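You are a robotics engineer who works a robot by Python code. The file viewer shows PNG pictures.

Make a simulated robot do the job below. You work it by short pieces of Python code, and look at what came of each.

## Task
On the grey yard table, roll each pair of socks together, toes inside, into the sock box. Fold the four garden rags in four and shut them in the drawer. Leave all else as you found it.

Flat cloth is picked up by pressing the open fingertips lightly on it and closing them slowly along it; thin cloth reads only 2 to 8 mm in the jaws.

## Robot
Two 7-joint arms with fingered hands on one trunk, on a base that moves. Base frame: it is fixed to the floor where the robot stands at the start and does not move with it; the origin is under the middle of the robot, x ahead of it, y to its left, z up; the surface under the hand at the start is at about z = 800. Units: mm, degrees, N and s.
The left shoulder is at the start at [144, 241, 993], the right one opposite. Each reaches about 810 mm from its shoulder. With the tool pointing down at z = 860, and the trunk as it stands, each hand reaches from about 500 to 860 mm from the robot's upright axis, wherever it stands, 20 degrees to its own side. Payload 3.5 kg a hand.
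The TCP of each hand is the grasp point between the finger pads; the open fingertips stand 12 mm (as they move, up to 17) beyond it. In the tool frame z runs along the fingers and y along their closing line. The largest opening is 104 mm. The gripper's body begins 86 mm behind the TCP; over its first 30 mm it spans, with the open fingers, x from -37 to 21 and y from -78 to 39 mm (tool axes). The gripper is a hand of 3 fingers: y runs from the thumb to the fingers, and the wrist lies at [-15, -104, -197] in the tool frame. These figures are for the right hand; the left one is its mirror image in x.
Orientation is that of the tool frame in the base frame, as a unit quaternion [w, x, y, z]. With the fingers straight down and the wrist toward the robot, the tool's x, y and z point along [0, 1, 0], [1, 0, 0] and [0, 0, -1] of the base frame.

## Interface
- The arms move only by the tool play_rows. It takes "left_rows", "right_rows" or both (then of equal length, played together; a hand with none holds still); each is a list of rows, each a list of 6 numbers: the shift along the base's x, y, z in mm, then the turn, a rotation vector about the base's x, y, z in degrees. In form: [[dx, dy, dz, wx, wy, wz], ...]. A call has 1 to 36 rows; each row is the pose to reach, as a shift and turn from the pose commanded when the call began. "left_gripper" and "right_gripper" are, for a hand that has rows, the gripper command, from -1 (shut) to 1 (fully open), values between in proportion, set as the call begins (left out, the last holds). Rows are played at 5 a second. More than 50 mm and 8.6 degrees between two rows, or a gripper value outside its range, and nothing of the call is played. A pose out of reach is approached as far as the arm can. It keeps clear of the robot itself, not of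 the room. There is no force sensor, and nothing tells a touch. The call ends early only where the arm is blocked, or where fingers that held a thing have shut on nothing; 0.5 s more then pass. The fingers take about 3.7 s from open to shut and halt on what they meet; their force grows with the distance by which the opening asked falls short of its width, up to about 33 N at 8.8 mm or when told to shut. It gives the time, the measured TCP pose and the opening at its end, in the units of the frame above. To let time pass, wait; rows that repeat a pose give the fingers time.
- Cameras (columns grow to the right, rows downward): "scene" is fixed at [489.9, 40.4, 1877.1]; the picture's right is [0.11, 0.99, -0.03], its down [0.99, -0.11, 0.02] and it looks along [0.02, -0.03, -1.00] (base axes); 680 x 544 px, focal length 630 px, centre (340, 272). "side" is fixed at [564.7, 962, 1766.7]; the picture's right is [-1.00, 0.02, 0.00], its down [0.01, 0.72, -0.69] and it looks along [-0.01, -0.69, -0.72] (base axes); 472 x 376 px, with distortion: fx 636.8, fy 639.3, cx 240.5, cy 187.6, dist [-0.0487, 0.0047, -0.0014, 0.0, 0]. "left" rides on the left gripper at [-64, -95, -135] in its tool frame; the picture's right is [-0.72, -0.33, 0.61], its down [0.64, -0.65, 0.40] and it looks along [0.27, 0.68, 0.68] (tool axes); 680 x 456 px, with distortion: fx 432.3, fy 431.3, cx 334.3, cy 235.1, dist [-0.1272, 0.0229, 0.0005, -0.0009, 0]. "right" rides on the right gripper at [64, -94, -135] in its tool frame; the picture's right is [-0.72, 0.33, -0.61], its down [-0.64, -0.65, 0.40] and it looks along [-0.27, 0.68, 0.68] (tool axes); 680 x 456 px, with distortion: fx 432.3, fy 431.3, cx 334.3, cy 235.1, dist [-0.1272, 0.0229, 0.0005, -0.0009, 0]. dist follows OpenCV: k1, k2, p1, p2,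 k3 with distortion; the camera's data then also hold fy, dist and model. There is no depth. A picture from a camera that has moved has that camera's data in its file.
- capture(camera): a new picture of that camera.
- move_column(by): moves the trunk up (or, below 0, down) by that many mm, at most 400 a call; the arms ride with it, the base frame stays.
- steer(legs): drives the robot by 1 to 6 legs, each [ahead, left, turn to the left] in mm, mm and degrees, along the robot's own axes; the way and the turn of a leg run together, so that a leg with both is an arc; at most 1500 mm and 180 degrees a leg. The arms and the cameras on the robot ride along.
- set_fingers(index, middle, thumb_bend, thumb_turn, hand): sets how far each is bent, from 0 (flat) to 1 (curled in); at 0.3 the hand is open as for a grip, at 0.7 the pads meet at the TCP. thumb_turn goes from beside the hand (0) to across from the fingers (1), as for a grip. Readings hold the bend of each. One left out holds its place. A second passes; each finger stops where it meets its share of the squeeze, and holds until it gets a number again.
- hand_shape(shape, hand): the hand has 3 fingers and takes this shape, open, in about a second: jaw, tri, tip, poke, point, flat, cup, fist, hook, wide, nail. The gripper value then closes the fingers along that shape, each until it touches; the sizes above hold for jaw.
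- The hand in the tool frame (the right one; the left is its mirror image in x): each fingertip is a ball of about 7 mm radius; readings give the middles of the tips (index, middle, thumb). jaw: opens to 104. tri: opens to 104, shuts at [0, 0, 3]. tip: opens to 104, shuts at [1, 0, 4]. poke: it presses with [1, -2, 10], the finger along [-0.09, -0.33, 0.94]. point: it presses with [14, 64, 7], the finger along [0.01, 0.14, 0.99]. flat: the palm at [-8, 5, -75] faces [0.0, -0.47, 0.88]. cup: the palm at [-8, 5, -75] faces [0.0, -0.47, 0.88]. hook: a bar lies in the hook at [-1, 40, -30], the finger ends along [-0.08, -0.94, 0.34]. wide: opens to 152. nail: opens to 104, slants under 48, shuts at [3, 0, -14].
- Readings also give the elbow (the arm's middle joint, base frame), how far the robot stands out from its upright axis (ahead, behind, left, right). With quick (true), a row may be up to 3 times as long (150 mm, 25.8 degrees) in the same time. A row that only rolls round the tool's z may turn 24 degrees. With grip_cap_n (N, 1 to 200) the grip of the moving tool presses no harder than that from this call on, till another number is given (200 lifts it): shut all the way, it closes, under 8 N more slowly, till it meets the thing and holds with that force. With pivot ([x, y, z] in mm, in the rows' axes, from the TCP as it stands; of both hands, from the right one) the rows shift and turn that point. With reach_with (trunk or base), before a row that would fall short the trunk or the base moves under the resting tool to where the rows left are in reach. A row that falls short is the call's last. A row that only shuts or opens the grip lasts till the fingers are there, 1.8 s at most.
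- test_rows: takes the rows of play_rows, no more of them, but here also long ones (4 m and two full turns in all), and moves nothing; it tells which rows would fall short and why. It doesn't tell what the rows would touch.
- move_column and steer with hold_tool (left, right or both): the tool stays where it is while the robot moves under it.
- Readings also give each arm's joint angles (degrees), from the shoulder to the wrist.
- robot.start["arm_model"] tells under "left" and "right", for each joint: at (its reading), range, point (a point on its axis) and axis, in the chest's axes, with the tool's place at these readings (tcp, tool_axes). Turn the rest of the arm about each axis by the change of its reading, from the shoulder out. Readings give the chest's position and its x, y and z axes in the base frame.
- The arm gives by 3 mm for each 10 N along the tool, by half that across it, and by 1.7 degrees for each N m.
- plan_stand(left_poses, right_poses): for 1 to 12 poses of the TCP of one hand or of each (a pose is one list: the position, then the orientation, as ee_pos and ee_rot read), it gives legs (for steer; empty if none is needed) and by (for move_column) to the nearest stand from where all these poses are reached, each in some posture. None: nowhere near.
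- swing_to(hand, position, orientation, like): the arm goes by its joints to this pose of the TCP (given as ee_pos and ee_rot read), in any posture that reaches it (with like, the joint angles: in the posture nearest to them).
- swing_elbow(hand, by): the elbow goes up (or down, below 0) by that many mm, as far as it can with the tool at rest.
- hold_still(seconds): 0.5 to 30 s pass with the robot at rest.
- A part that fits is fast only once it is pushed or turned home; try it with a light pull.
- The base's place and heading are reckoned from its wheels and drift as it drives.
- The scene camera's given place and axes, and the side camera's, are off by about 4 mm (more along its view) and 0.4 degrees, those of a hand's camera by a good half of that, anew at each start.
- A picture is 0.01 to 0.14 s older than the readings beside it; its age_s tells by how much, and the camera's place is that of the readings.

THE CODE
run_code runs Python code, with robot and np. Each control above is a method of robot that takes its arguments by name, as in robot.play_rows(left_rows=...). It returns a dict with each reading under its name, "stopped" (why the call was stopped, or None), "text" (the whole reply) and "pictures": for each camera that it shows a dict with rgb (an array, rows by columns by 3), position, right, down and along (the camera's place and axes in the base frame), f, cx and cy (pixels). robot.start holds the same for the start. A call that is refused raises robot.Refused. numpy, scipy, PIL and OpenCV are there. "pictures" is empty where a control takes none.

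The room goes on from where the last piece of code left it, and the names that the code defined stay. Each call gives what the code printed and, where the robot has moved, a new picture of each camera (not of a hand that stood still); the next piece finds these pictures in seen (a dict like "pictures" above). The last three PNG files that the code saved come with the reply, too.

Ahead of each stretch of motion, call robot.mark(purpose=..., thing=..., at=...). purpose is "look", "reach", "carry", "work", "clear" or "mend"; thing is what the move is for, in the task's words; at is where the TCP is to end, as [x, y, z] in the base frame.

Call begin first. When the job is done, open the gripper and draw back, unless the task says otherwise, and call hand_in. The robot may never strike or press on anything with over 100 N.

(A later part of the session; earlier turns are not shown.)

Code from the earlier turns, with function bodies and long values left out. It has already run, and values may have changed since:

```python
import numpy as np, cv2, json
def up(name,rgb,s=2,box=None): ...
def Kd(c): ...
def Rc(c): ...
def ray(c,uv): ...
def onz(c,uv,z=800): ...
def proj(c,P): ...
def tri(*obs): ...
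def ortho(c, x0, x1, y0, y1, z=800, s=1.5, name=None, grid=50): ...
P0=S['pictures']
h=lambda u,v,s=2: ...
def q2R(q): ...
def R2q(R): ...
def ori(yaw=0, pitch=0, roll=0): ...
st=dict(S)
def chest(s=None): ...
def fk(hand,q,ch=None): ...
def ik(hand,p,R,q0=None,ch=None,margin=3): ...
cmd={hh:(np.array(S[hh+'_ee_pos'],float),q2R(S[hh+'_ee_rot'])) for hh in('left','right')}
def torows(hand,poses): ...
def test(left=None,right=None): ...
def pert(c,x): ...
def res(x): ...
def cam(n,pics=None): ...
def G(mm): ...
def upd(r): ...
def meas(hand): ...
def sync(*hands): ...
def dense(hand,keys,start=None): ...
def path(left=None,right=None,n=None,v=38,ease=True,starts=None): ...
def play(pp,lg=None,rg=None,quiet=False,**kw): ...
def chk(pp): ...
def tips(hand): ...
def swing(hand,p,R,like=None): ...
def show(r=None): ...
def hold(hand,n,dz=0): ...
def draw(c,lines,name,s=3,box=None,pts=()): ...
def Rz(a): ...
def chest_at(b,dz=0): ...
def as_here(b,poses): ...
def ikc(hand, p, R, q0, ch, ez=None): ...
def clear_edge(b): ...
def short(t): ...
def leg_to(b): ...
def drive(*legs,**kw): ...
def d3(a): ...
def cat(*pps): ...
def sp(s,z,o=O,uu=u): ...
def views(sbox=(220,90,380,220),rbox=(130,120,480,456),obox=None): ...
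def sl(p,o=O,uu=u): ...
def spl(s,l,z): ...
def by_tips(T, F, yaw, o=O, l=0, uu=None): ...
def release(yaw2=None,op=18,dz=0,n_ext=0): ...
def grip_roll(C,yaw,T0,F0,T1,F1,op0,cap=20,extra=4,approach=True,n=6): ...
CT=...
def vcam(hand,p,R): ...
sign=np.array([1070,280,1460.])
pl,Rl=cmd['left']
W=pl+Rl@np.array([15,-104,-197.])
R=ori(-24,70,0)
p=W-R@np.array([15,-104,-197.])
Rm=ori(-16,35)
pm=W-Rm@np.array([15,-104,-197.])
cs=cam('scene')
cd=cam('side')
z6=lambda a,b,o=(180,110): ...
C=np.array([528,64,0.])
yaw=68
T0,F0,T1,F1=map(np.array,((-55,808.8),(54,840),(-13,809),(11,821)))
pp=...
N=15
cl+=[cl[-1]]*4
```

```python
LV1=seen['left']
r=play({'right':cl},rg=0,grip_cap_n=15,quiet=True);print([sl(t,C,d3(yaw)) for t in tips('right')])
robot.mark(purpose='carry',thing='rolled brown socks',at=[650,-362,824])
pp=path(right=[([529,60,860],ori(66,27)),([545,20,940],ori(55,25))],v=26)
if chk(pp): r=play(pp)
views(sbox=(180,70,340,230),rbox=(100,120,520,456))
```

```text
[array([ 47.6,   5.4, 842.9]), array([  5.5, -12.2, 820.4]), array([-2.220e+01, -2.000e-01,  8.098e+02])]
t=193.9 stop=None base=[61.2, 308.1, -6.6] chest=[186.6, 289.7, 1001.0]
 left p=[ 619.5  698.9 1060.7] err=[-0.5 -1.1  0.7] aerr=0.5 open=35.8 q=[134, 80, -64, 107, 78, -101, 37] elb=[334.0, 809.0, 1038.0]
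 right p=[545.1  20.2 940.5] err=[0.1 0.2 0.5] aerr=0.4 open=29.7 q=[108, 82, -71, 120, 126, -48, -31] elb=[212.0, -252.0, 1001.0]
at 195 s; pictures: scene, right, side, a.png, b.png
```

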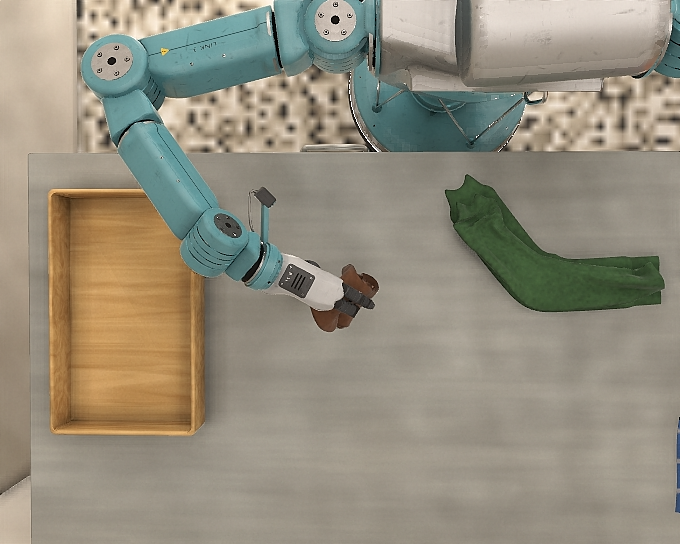

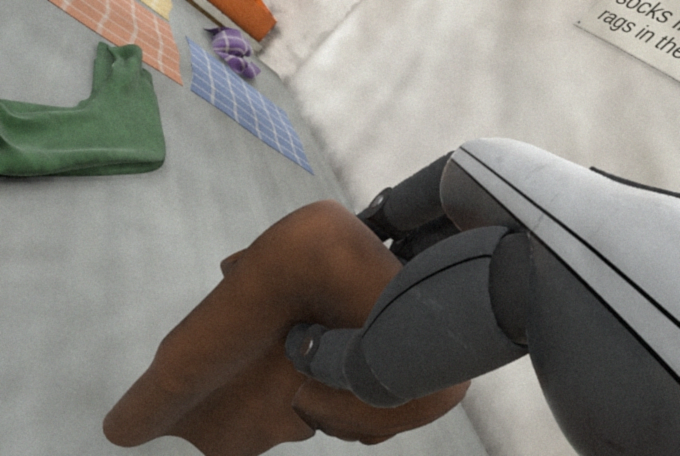

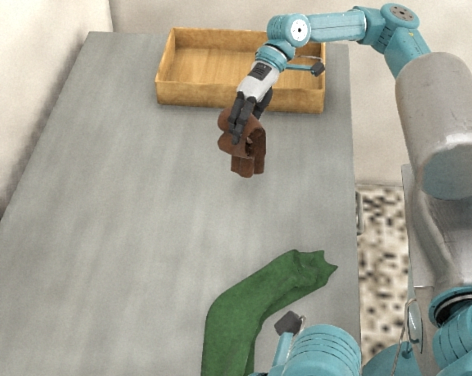

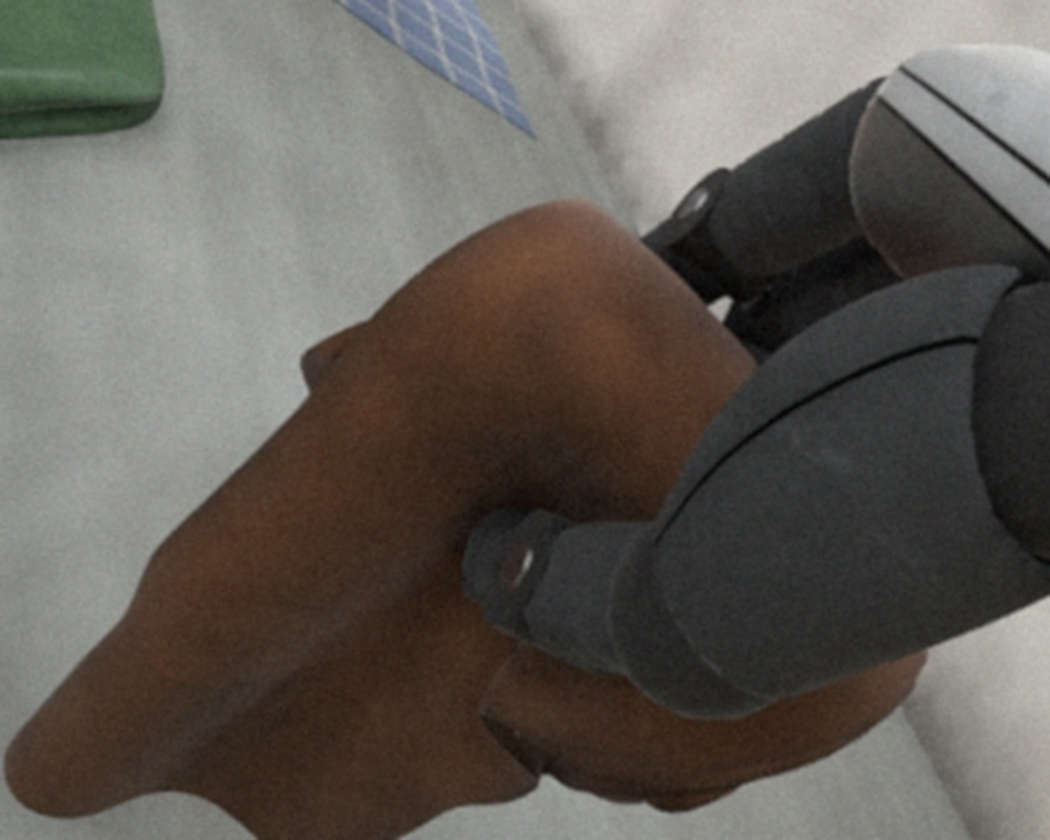

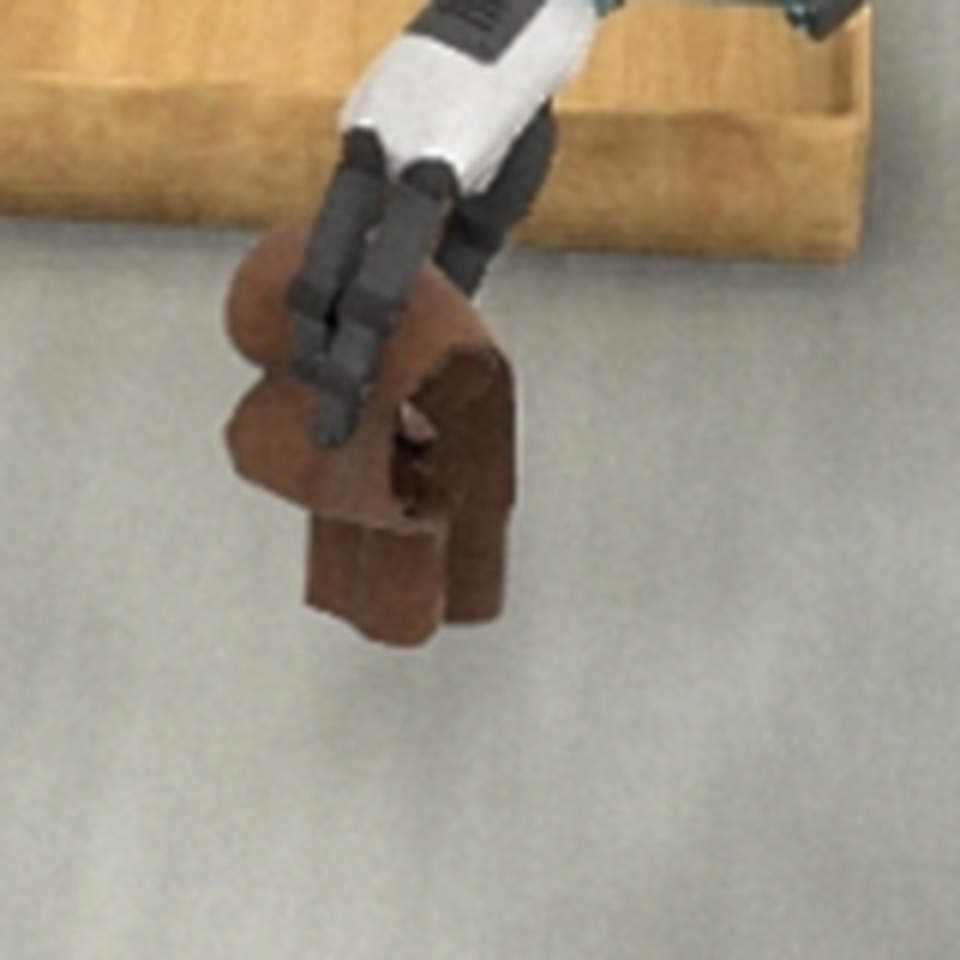

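```python
print(st['right_fingertips'],st['right_bend'])
print('wall base',onz(cam('side'),(360,183),0).round(),onz(cam('scene'),(78,100),0).round())
A=np.array([540,-322,0.]);ub=d3(30)
def bx(s,z): return A+ub*s+[0,0,z]
keysA=[([560,-130,990],ori(42,22)),(bx(8,985),ori(30,20))]
keysB=[(bx(2,915),ori(30,20)),(bx(-22,892),ori(30,20)),(bx(-55,868),ori(30,20)),(bx(-78,850),ori(30,16))]
keysC=[(bx(-78,854),ori(30,-8)),(bx(-68,854),ori(30,-34)),(bx(-52,845),ori(30,-54))]
ppA=path(right=keysA,v=36);ppB=path(right=keysB,v=18,starts={'right':ppA['right'][-1]});ppC=path(right=keysC,v=30,starts={'right':ppB['right'][-1]})
print(chk(cat(ppA,ppB,ppC)))
```

```text
[[4.3, 40.7, 7.0], [-10.5, 10.9, 6.1], [2.4, -8.8, 1.7]] [0.41, 0.66, 0.66, 1.0]
wall base [  71. -763.    0.] [ -70. -734.    0.]
True
at 195 s; pictures: scene, side
```

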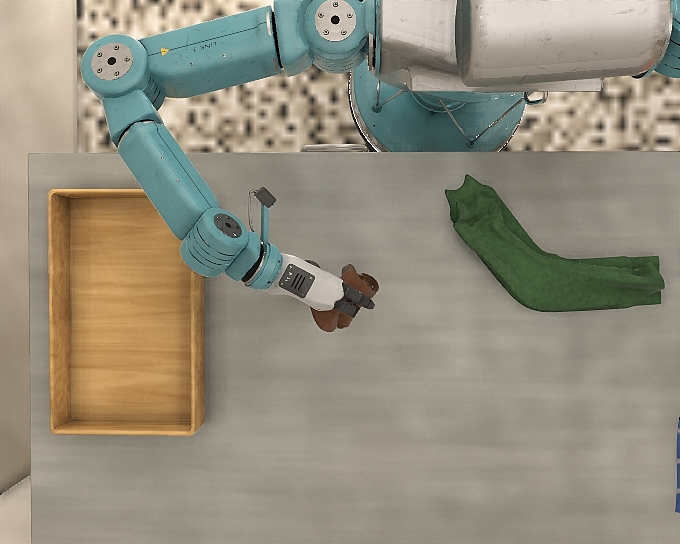

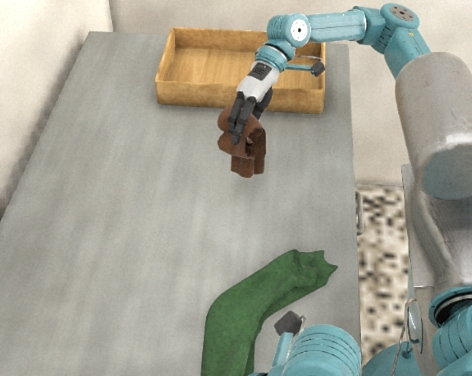

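```python
r=play(ppA,rg=0,grip_cap_n=25)
print(st['right_fingertips'],st['right_bend'])
views(sbox=(170,0,340,130),rbox=(100,120,520,456))
```

```text
t=198.1 stop=None base=[61.2, 308.1, -6.6] chest=[185.5, 289.8, 1003.4]
 left p=[ 619.6  698.8 1060.7] err=[-0.4 -1.2  0.7] aerr=0.5 open=35.8 q=[131, 80, -62, 107, 77, -102, 37] elb=[334.0, 809.0, 1038.0]
 right p=[ 546.9 -318.1  985.3] err=[-0.  -0.1  0.3] aerr=0.3 open=27.7 q=[114, 81, -62, 58, 121, -85, -53] elb=[216.0, -251.0, 1015.0]
[[4.9, 32.6, 8.9], [-11.9, 12.1, 7.2], [4.3, -2.2, -0.3]] [0.47, 0.64, 0.77, 1.0]
at 198 s; pictures: scene, right, side, a.png, b.png
```

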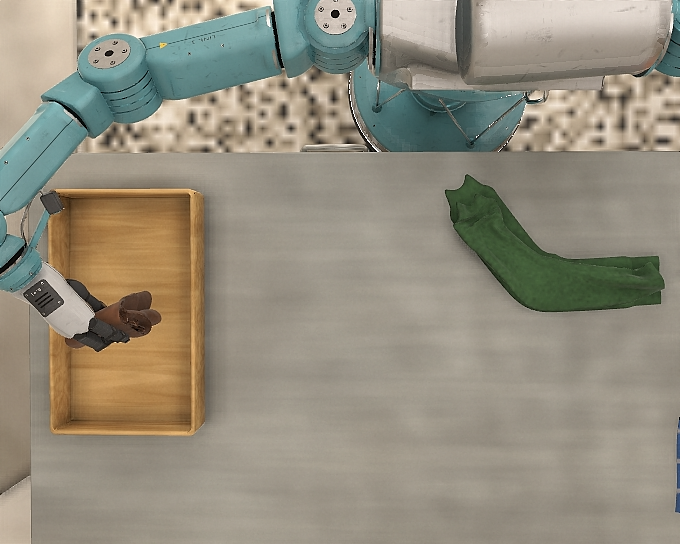

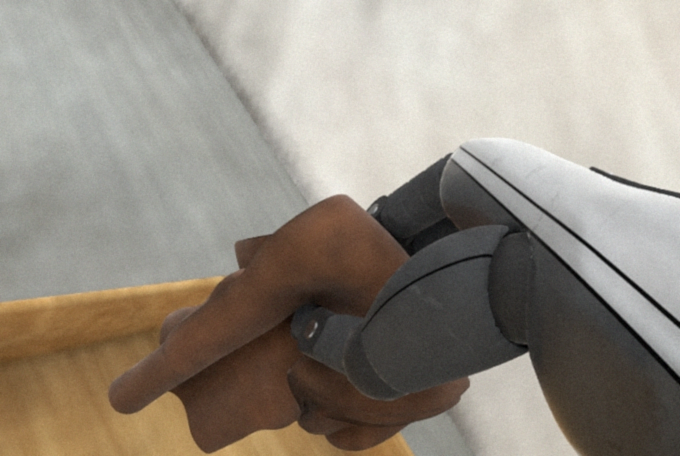

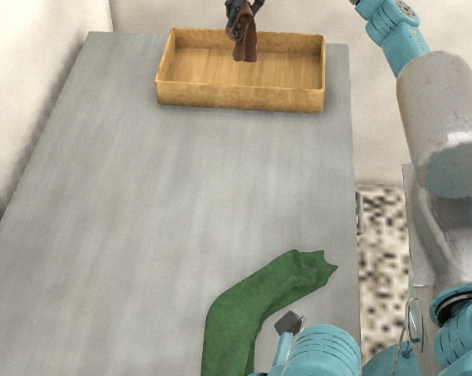

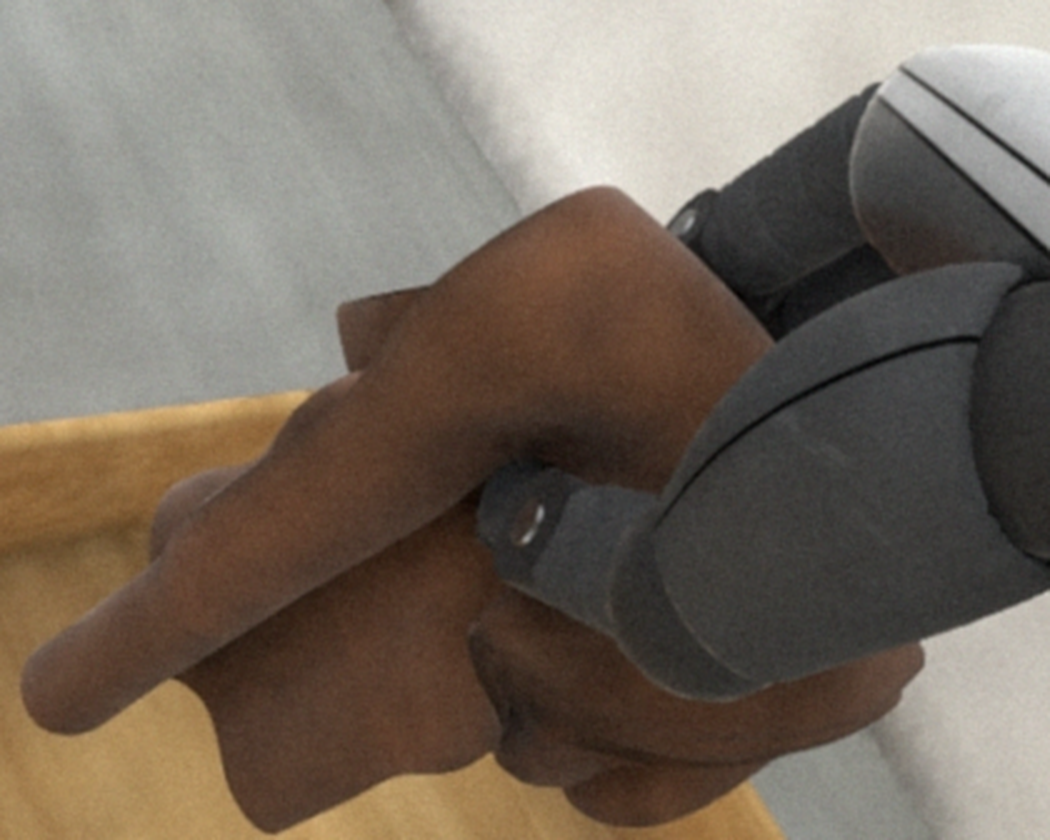

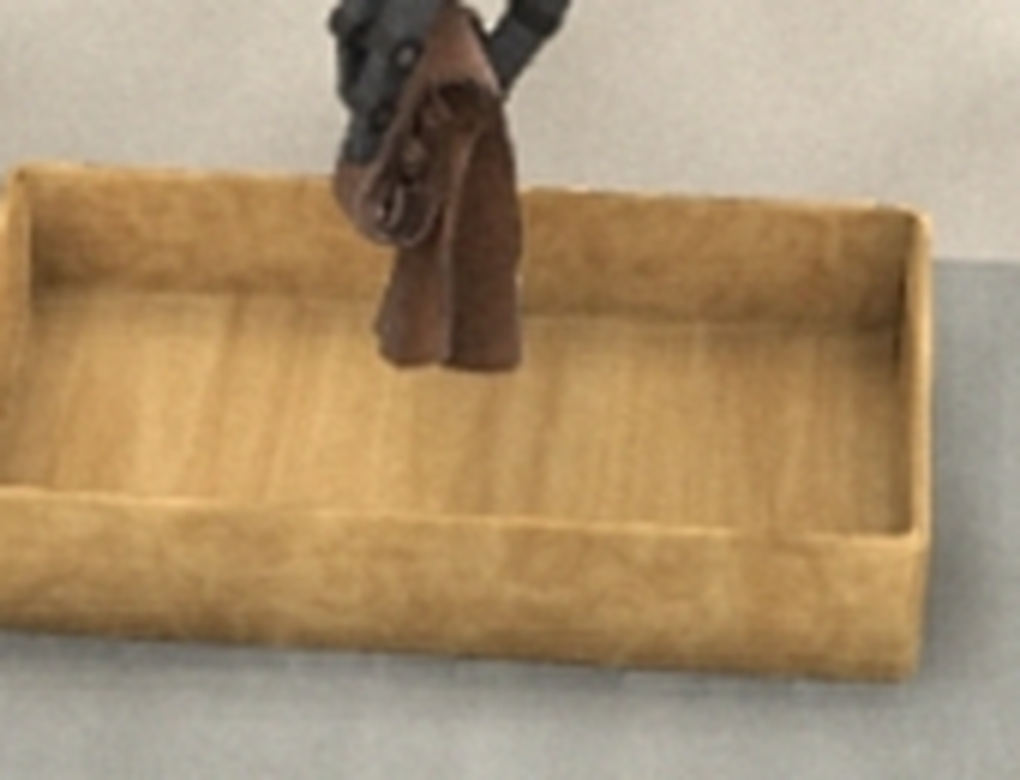

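```python
cs,cd,cr=cam('scene'),cam('side'),seen['right']
print(tri((cs,(148,295)),(cd,(253,61)),(cr,(122,411))))
print(tri((cs,(158,320)),(cd,(236,60))))
p=onz(cr,(208,452),890);print(p)
up('a.png',cs['rgb'],6,(40,260,200,380))
```

```text
(array([ 513.9, -296.8,  889.6]), [5.0, 2.7, 3.2])
(array([ 553.8, -273.1,  912.2]), [1.3, 1.3])
[ 541.92496383 -337.78606539  890.        ]
at 198 s; pictures: a.png
```

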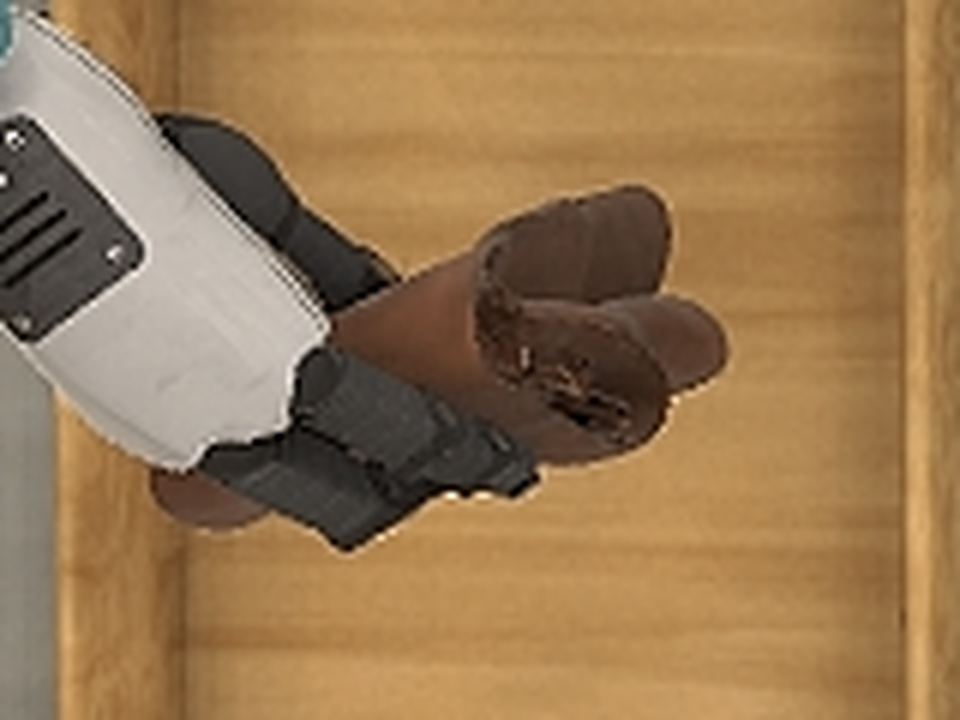

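```python
A=np.array([556,-318,0.])
keysB=[(bx(4,930),ori(30,34)),(bx(-4,905),ori(30,36)),(bx(-28,888),ori(30,35)),(bx(-58,870),ori(30,31)),(bx(-80,852),ori(30,24))]
pp=path(right=keysB,v=17)
if chk(pp): r=play(pp)
views(sbox=(170,0,340,130),rbox=(60,120,520,456))
```

```text
t=201.5 stop=None base=[61.2, 308.1, -6.6] chest=[185.5, 289.8, 1003.4]
 left p=[ 619.5  698.8 1060.7] err=[-0.5 -1.2  0.7] aerr=0.5 open=35.8 q=[131, 80, -62, 107, 77, -102, 37] elb=[334.0, 809.0, 1038.0]
 right p=[ 487.  -358.   852.7] err=[0.3 0.  0.7] aerr=0.2 open=26.3 q=[87, 94, -71, 58, 154, -73, -83] elb=[154.0, -253.0, 1002.0]
at 202 s; pictures: scene, right, side, a.png, b.png
```

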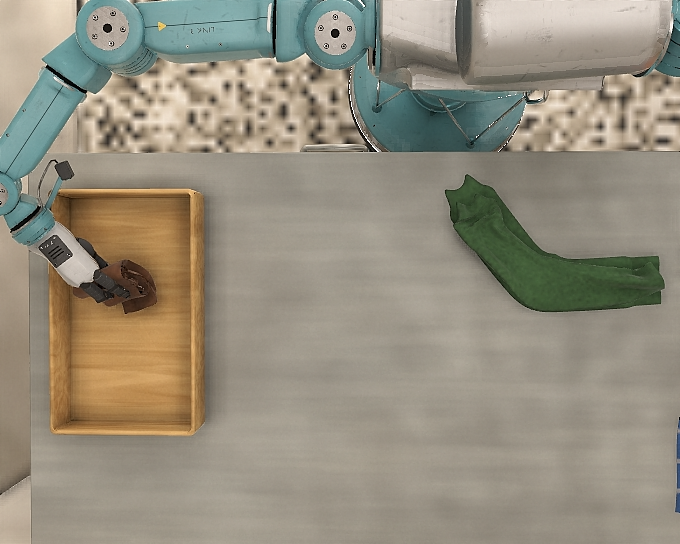

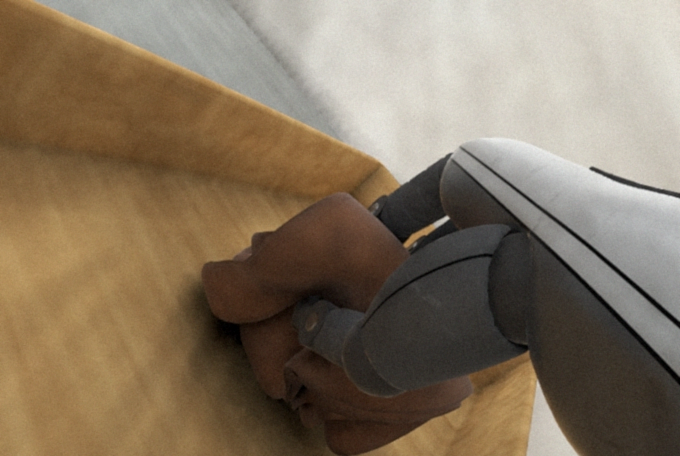

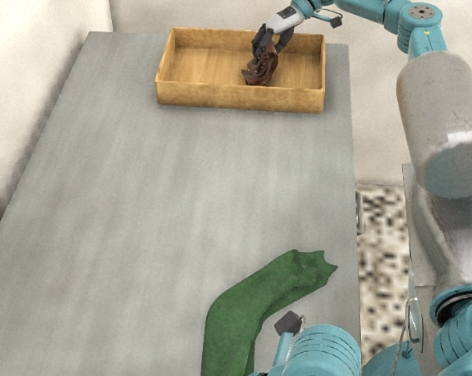

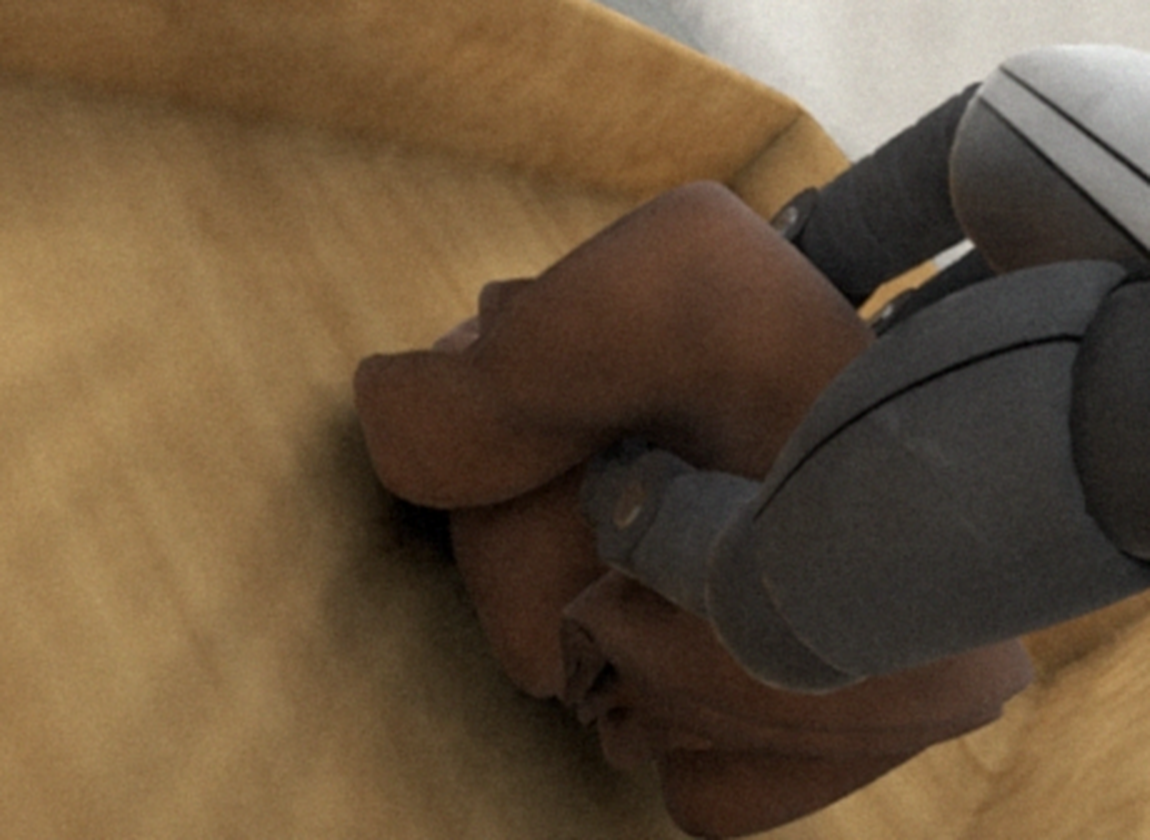

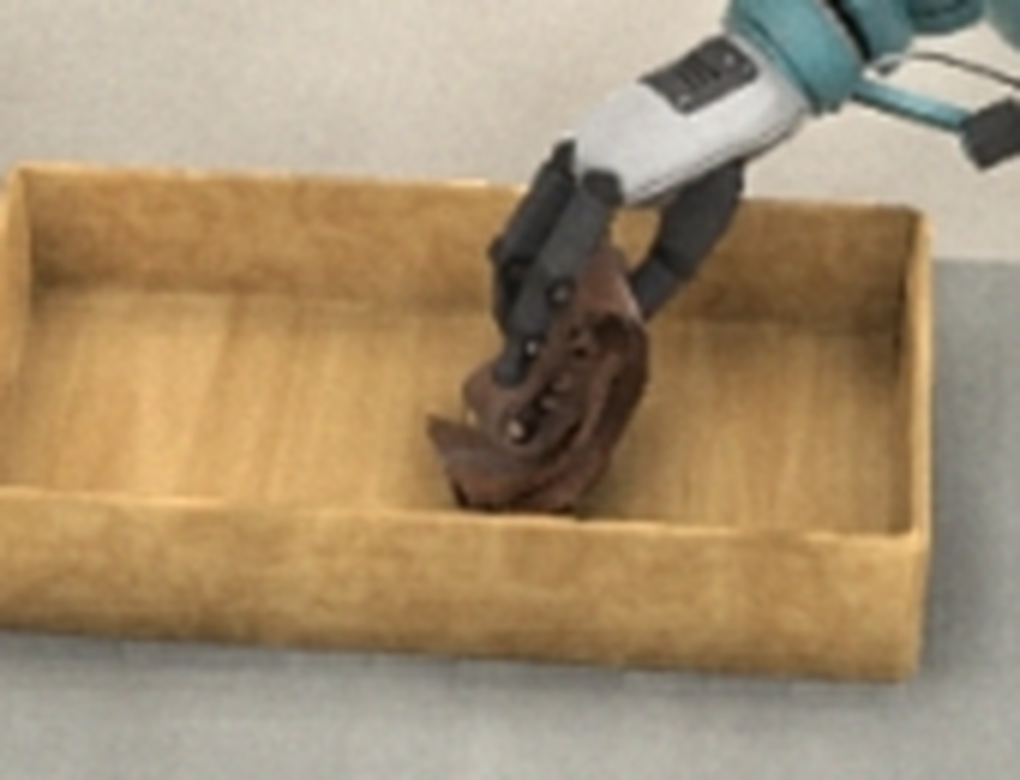

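```python
pp=path(right=[(bx(-88,842),ori(30,24)),(bx(-92,831),ori(30,22))],n=4)
r=play(pp);print(tips('right').round(1))
robot.mark(purpose='clear',thing='rolled brown socks',at=list(bx(-80,920)))
Rr=[(bx(-92+1.0*k,831+1.3*k),ori(30,22-1.3*k)) for k in range(1,13)]
pp=cat({'right':Rr},path(right=[(bx(-80,885),ori(30,5)),(bx(-76,930),ori(30,3))],starts={'right':Rr[-1]},v=22))
if chk(pp): r=play(pp,rg=92)
views(sbox=(170,0,340,130),rbox=(60,120,520,456),obox=(320,760,-500,-180))
```

```text
t=202.9 stop=None base=[61.2, 308.1, -6.6] chest=[185.5, 289.9, 1003.4]
 left p=[ 619.5  699.  1060.6] err=[-0.5 -1.   0.6] aerr=0.4 open=35.8 q=[131, 80, -62, 107, 77, -102, 37] elb=[334.0, 809.0, 1038.0]
 right p=[ 476.7 -364.2  831.9] err=[ 0.4 -0.2  0.9] aerr=0.2 open=24.9 q=[85, 94, -73, 58, 155, -72, -86] elb=[152.0, -253.0, 1001.0]
[[ 502.2 -344.1  837.8]
 [ 493.1 -372.   828.8]
 [ 474.4 -358.7  834.3]]
t=207.4 stop=None base=[61.2, 308.1, -6.6] chest=[185.6, 289.8, 1003.4]
 left p=[ 619.6  698.8 1060.6] err=[-0.4 -1.2  0.6] aerr=0.4 open=35.8 q=[131, 80, -62, 107, 77, -102, 37] elb=[334.0, 809.0, 1038.0]
 right p=[ 490.6 -356.6  930.4] err=[ 0.4 -0.6  0.4] aerr=0.3 open=92.7 q=[104, 81, -51, 56, 106, -96, -56] elb=[212.0, -252.0, 1007.0]
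at 207 s; pictures: scene, right, side, a.png, b.png, c.png
```

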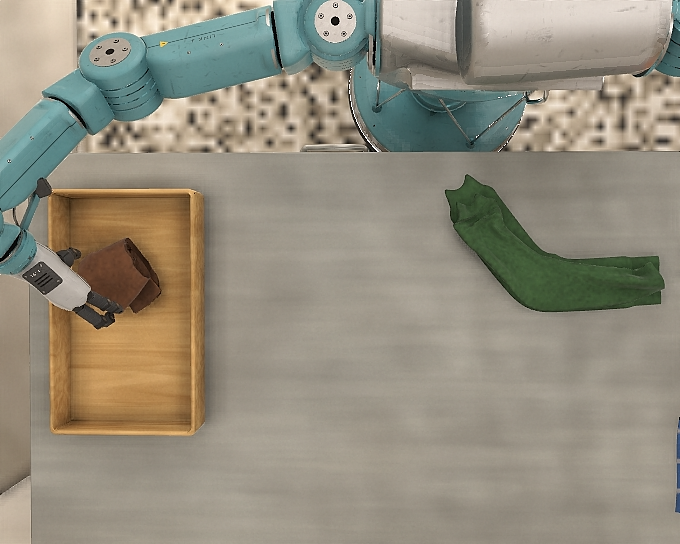

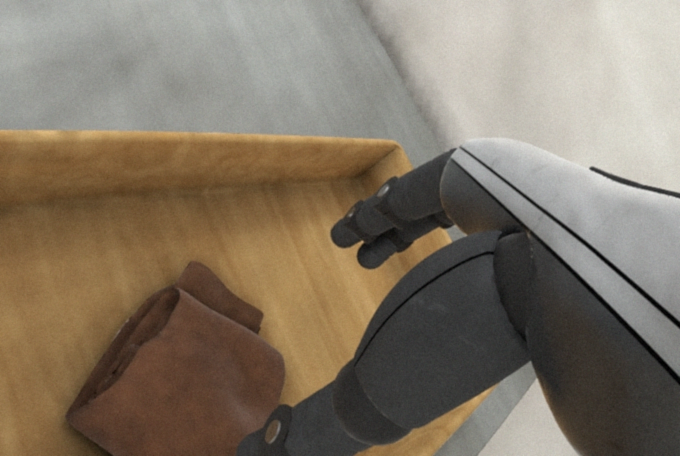

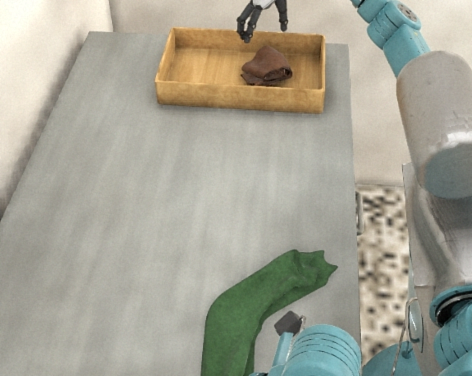

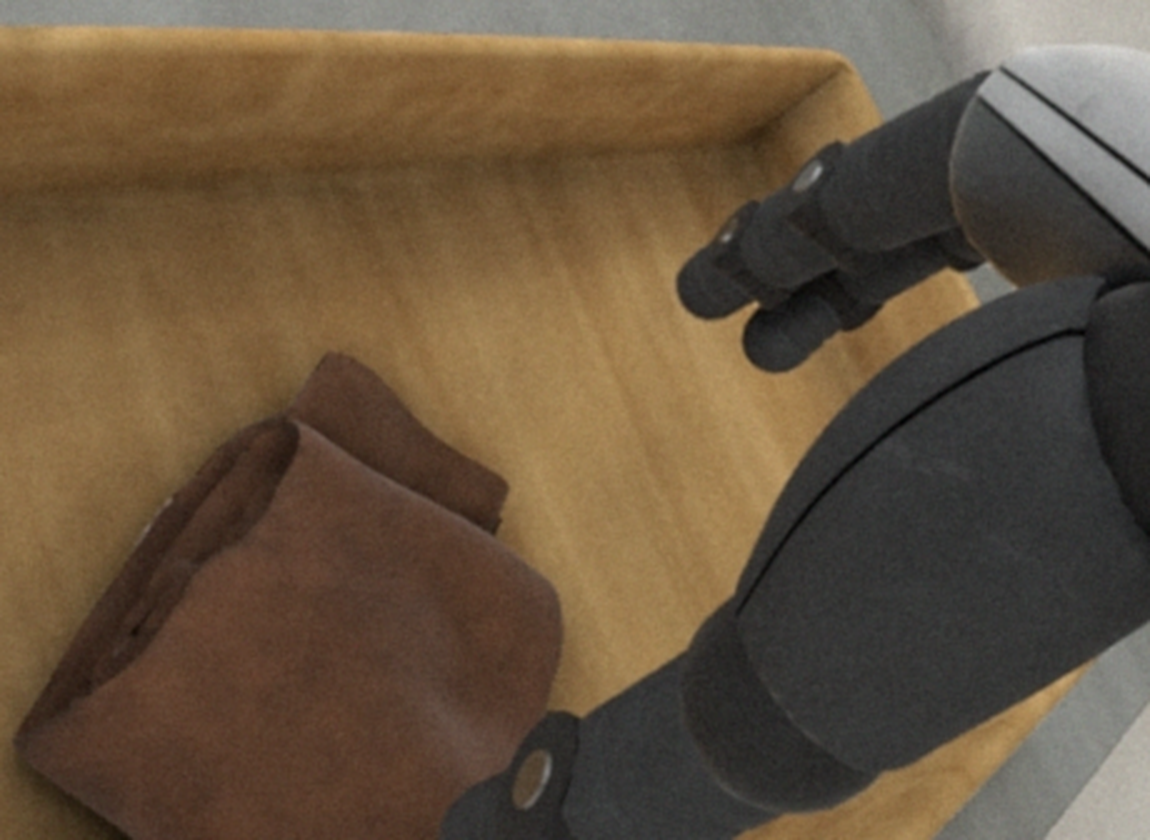

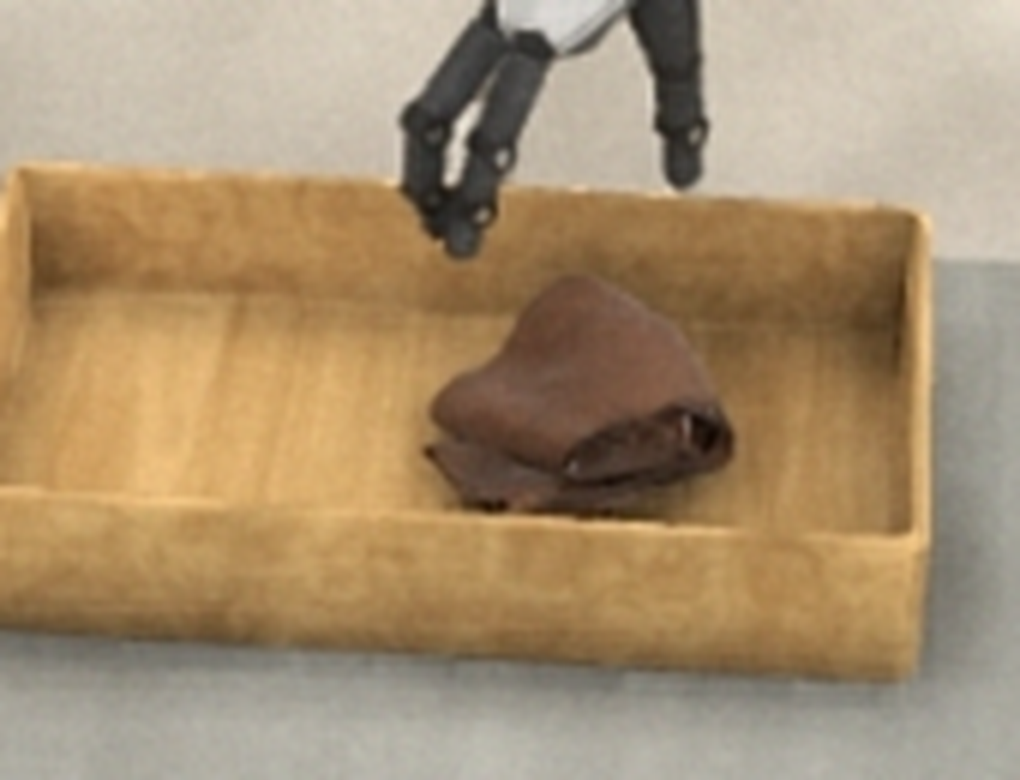

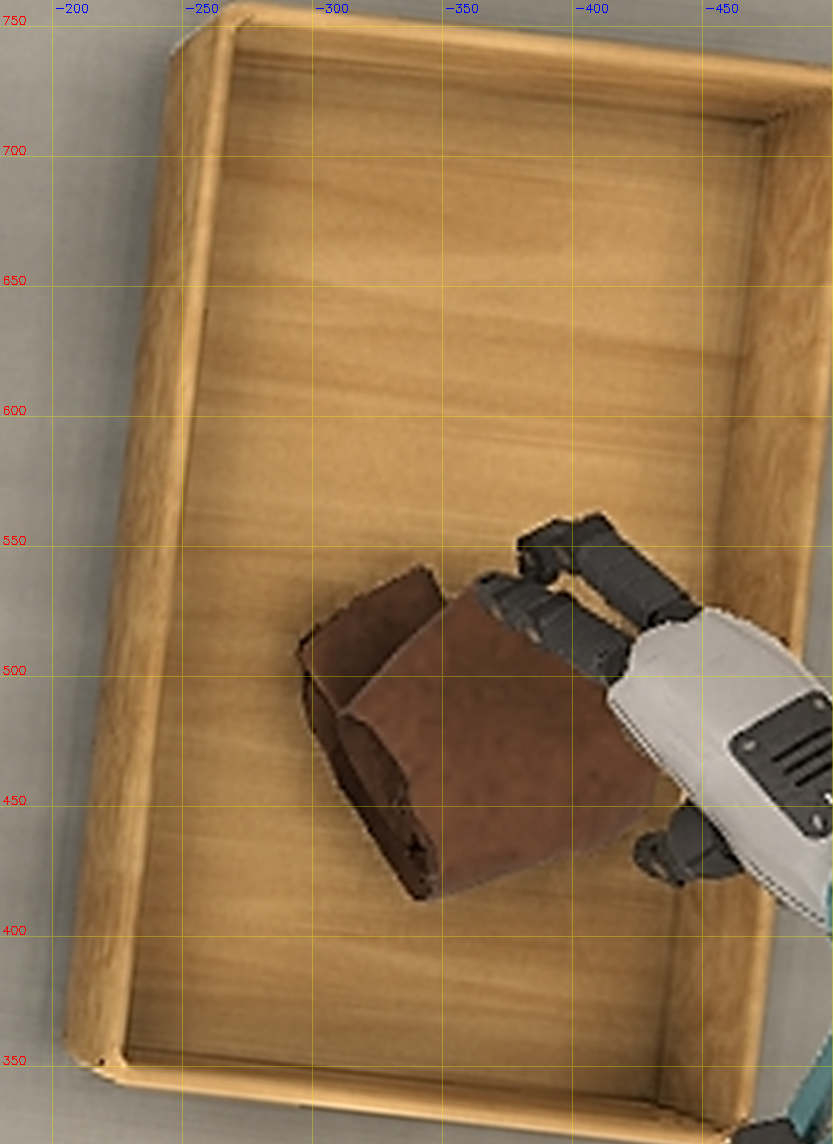

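```python
BR1=seen['right']
ortho(LV1,450,1250,450,1450,801,1.2,'a.png')
up('b.png',LV1['rgb'],4,(80,320,380,456))
print(onz(LV1,(196,420),800),onz(LV1,(192,455),800))
```

```text
[ 812.84572324 1194.50691726  800.        ] [ 758.10779214 1196.19396222  800.        ]
at 207 s; pictures: a.png, b.png
```

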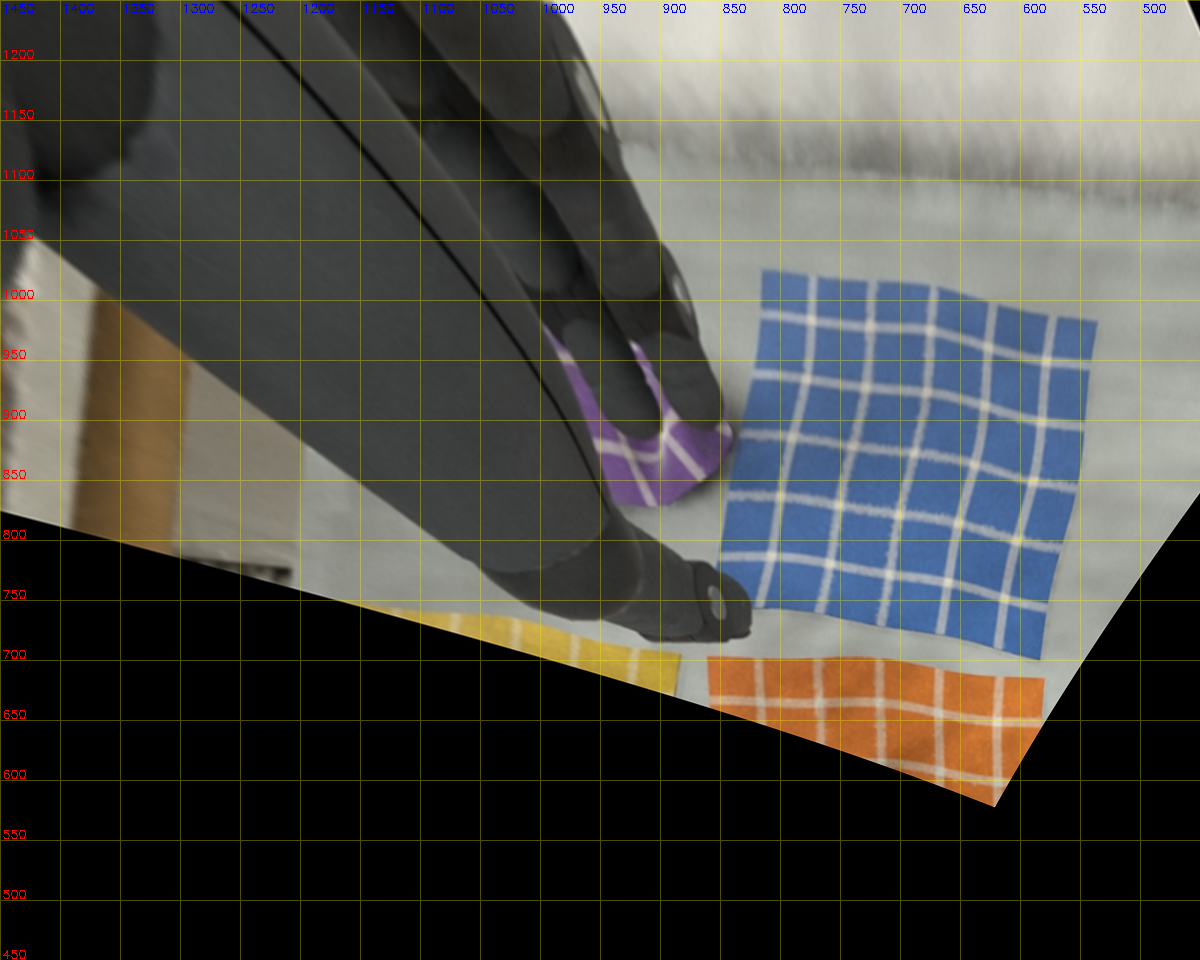

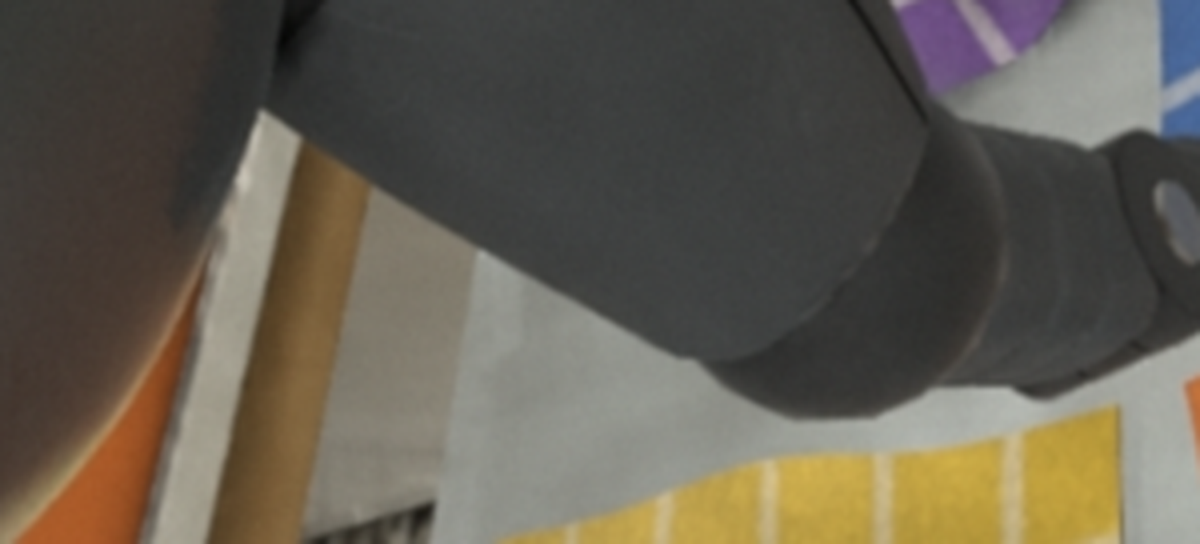

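```python
robot.mark(purpose='reach',thing='toes of the green socks',at=[420,245,815])
r=drive(leg_to((82,636,-5)))
pp=path(right=[([470,110,915],ori(31,2)),([425,240,875],ori(31,0))],v=38)
if chk(pp): r=play(pp,rg=60)
```

```text
t=209.8 stop=None base=[81.1, 620.3, -4.7] chest=[204.4, 611.7, 1003.4]
 left p=[ 625.4 1034.2 1060. ] err=[0. 0. 0.] aerr=0.0 open=35.8 q=[131, 79, -62, 107, 77, -102, 37] elb=[338.0, 1134.0, 1038.0]
 right p=[529.2 -24.5 930.8] err=[0. 0. 0.] aerr=0.0 open=92.7 q=[104, 81, -51, 56, 106, -96, -56] elb=[248.0, 71.0, 1007.0]
t=212.2 stop=None base=[83.0, 620.6, -4.6] chest=[204.8, 611.9, 1002.5]
 left p=[ 625.4 1034.4 1060.2] err=[0.  0.2 0.2] aerr=0.0 open=35.8 q=[131, 79, -62, 107, 77, -102, 37] elb=[338.0, 1135.0, 1038.0]
 right p=[424.7 240.3 874.6] err=[-0.3  0.3 -0.4] aerr=0.2 open=60.5 q=[94, 117, -60, 140, 114, -58, -12] elb=[73.0, 101.0, 1041.0]
at 212 s; pictures: scene, right, left, side
```

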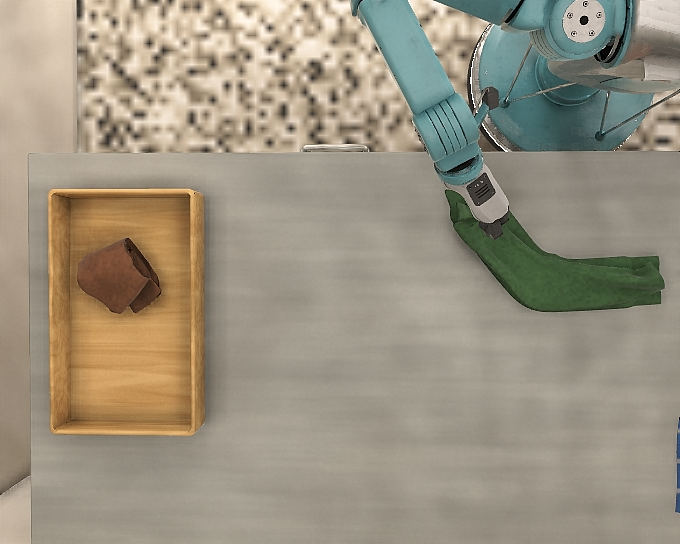

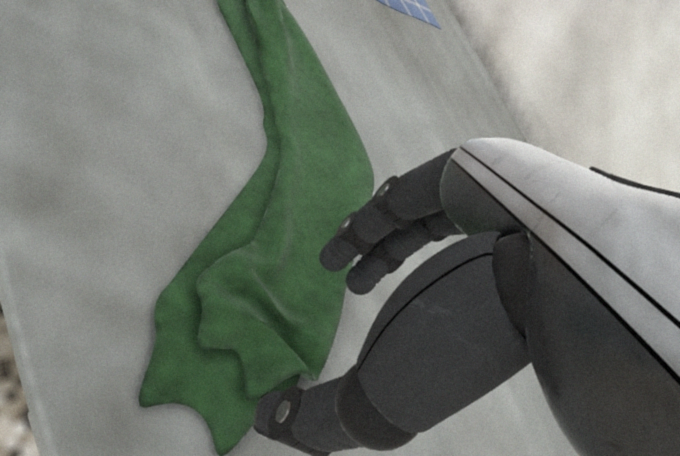

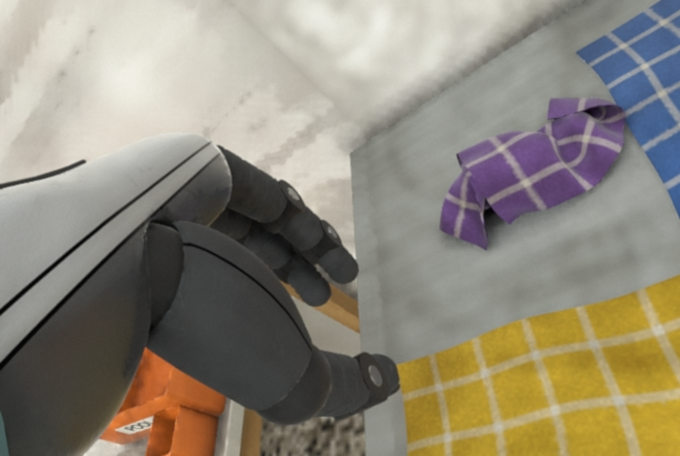

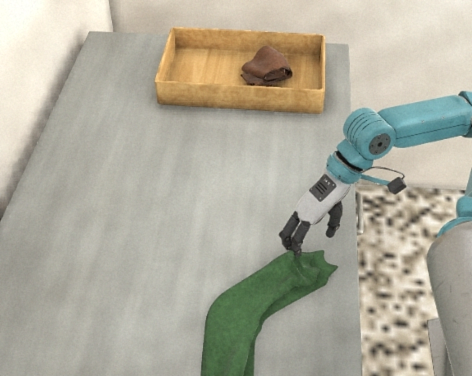

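```python
LV2=seen['left']
cs,cd,cr=cam('scene'),cam('side'),seen['right']
for uv in[(140,405),(222,455),(185,404)]: print('right',onz(cr,uv,803).round(1))
for uv in[(337.5,266.5),(324.5,251)]: print('side',onz(cd,uv,803).round(1))
print('scene',onz(cs,(445,190),803).round(1))
for uv in[(200,345),(248,396),(238,350),(243,279),(312,378)]: print('top',onz(cr,uv,812).round(1))
up('a.png',cr['rgb'],3.5,(110,200,380,456))
up('b.png',cd['rgb'],7,(250,220,360,320))
ortho(cr,340,560,170,340,808,4,'c.png',grid=20)
```

```text
right [368.9 240.6 803. ]
right [392.9 201.9 803. ]
right [387.5 231.5 803. ]
side [369.7 239.3 803. ]
side [390.3 202.  803. ]
scene [392.7 203.  803. ]
top [402.7 253.2 812. ]
top [413.9 220.6 812. ]
top [420.  242.9 812. ]
top [441.1 275.8 812. ]
top [453.3 210.5 812. ]
at 212 s; pictures: a.png, b.png, c.png
```

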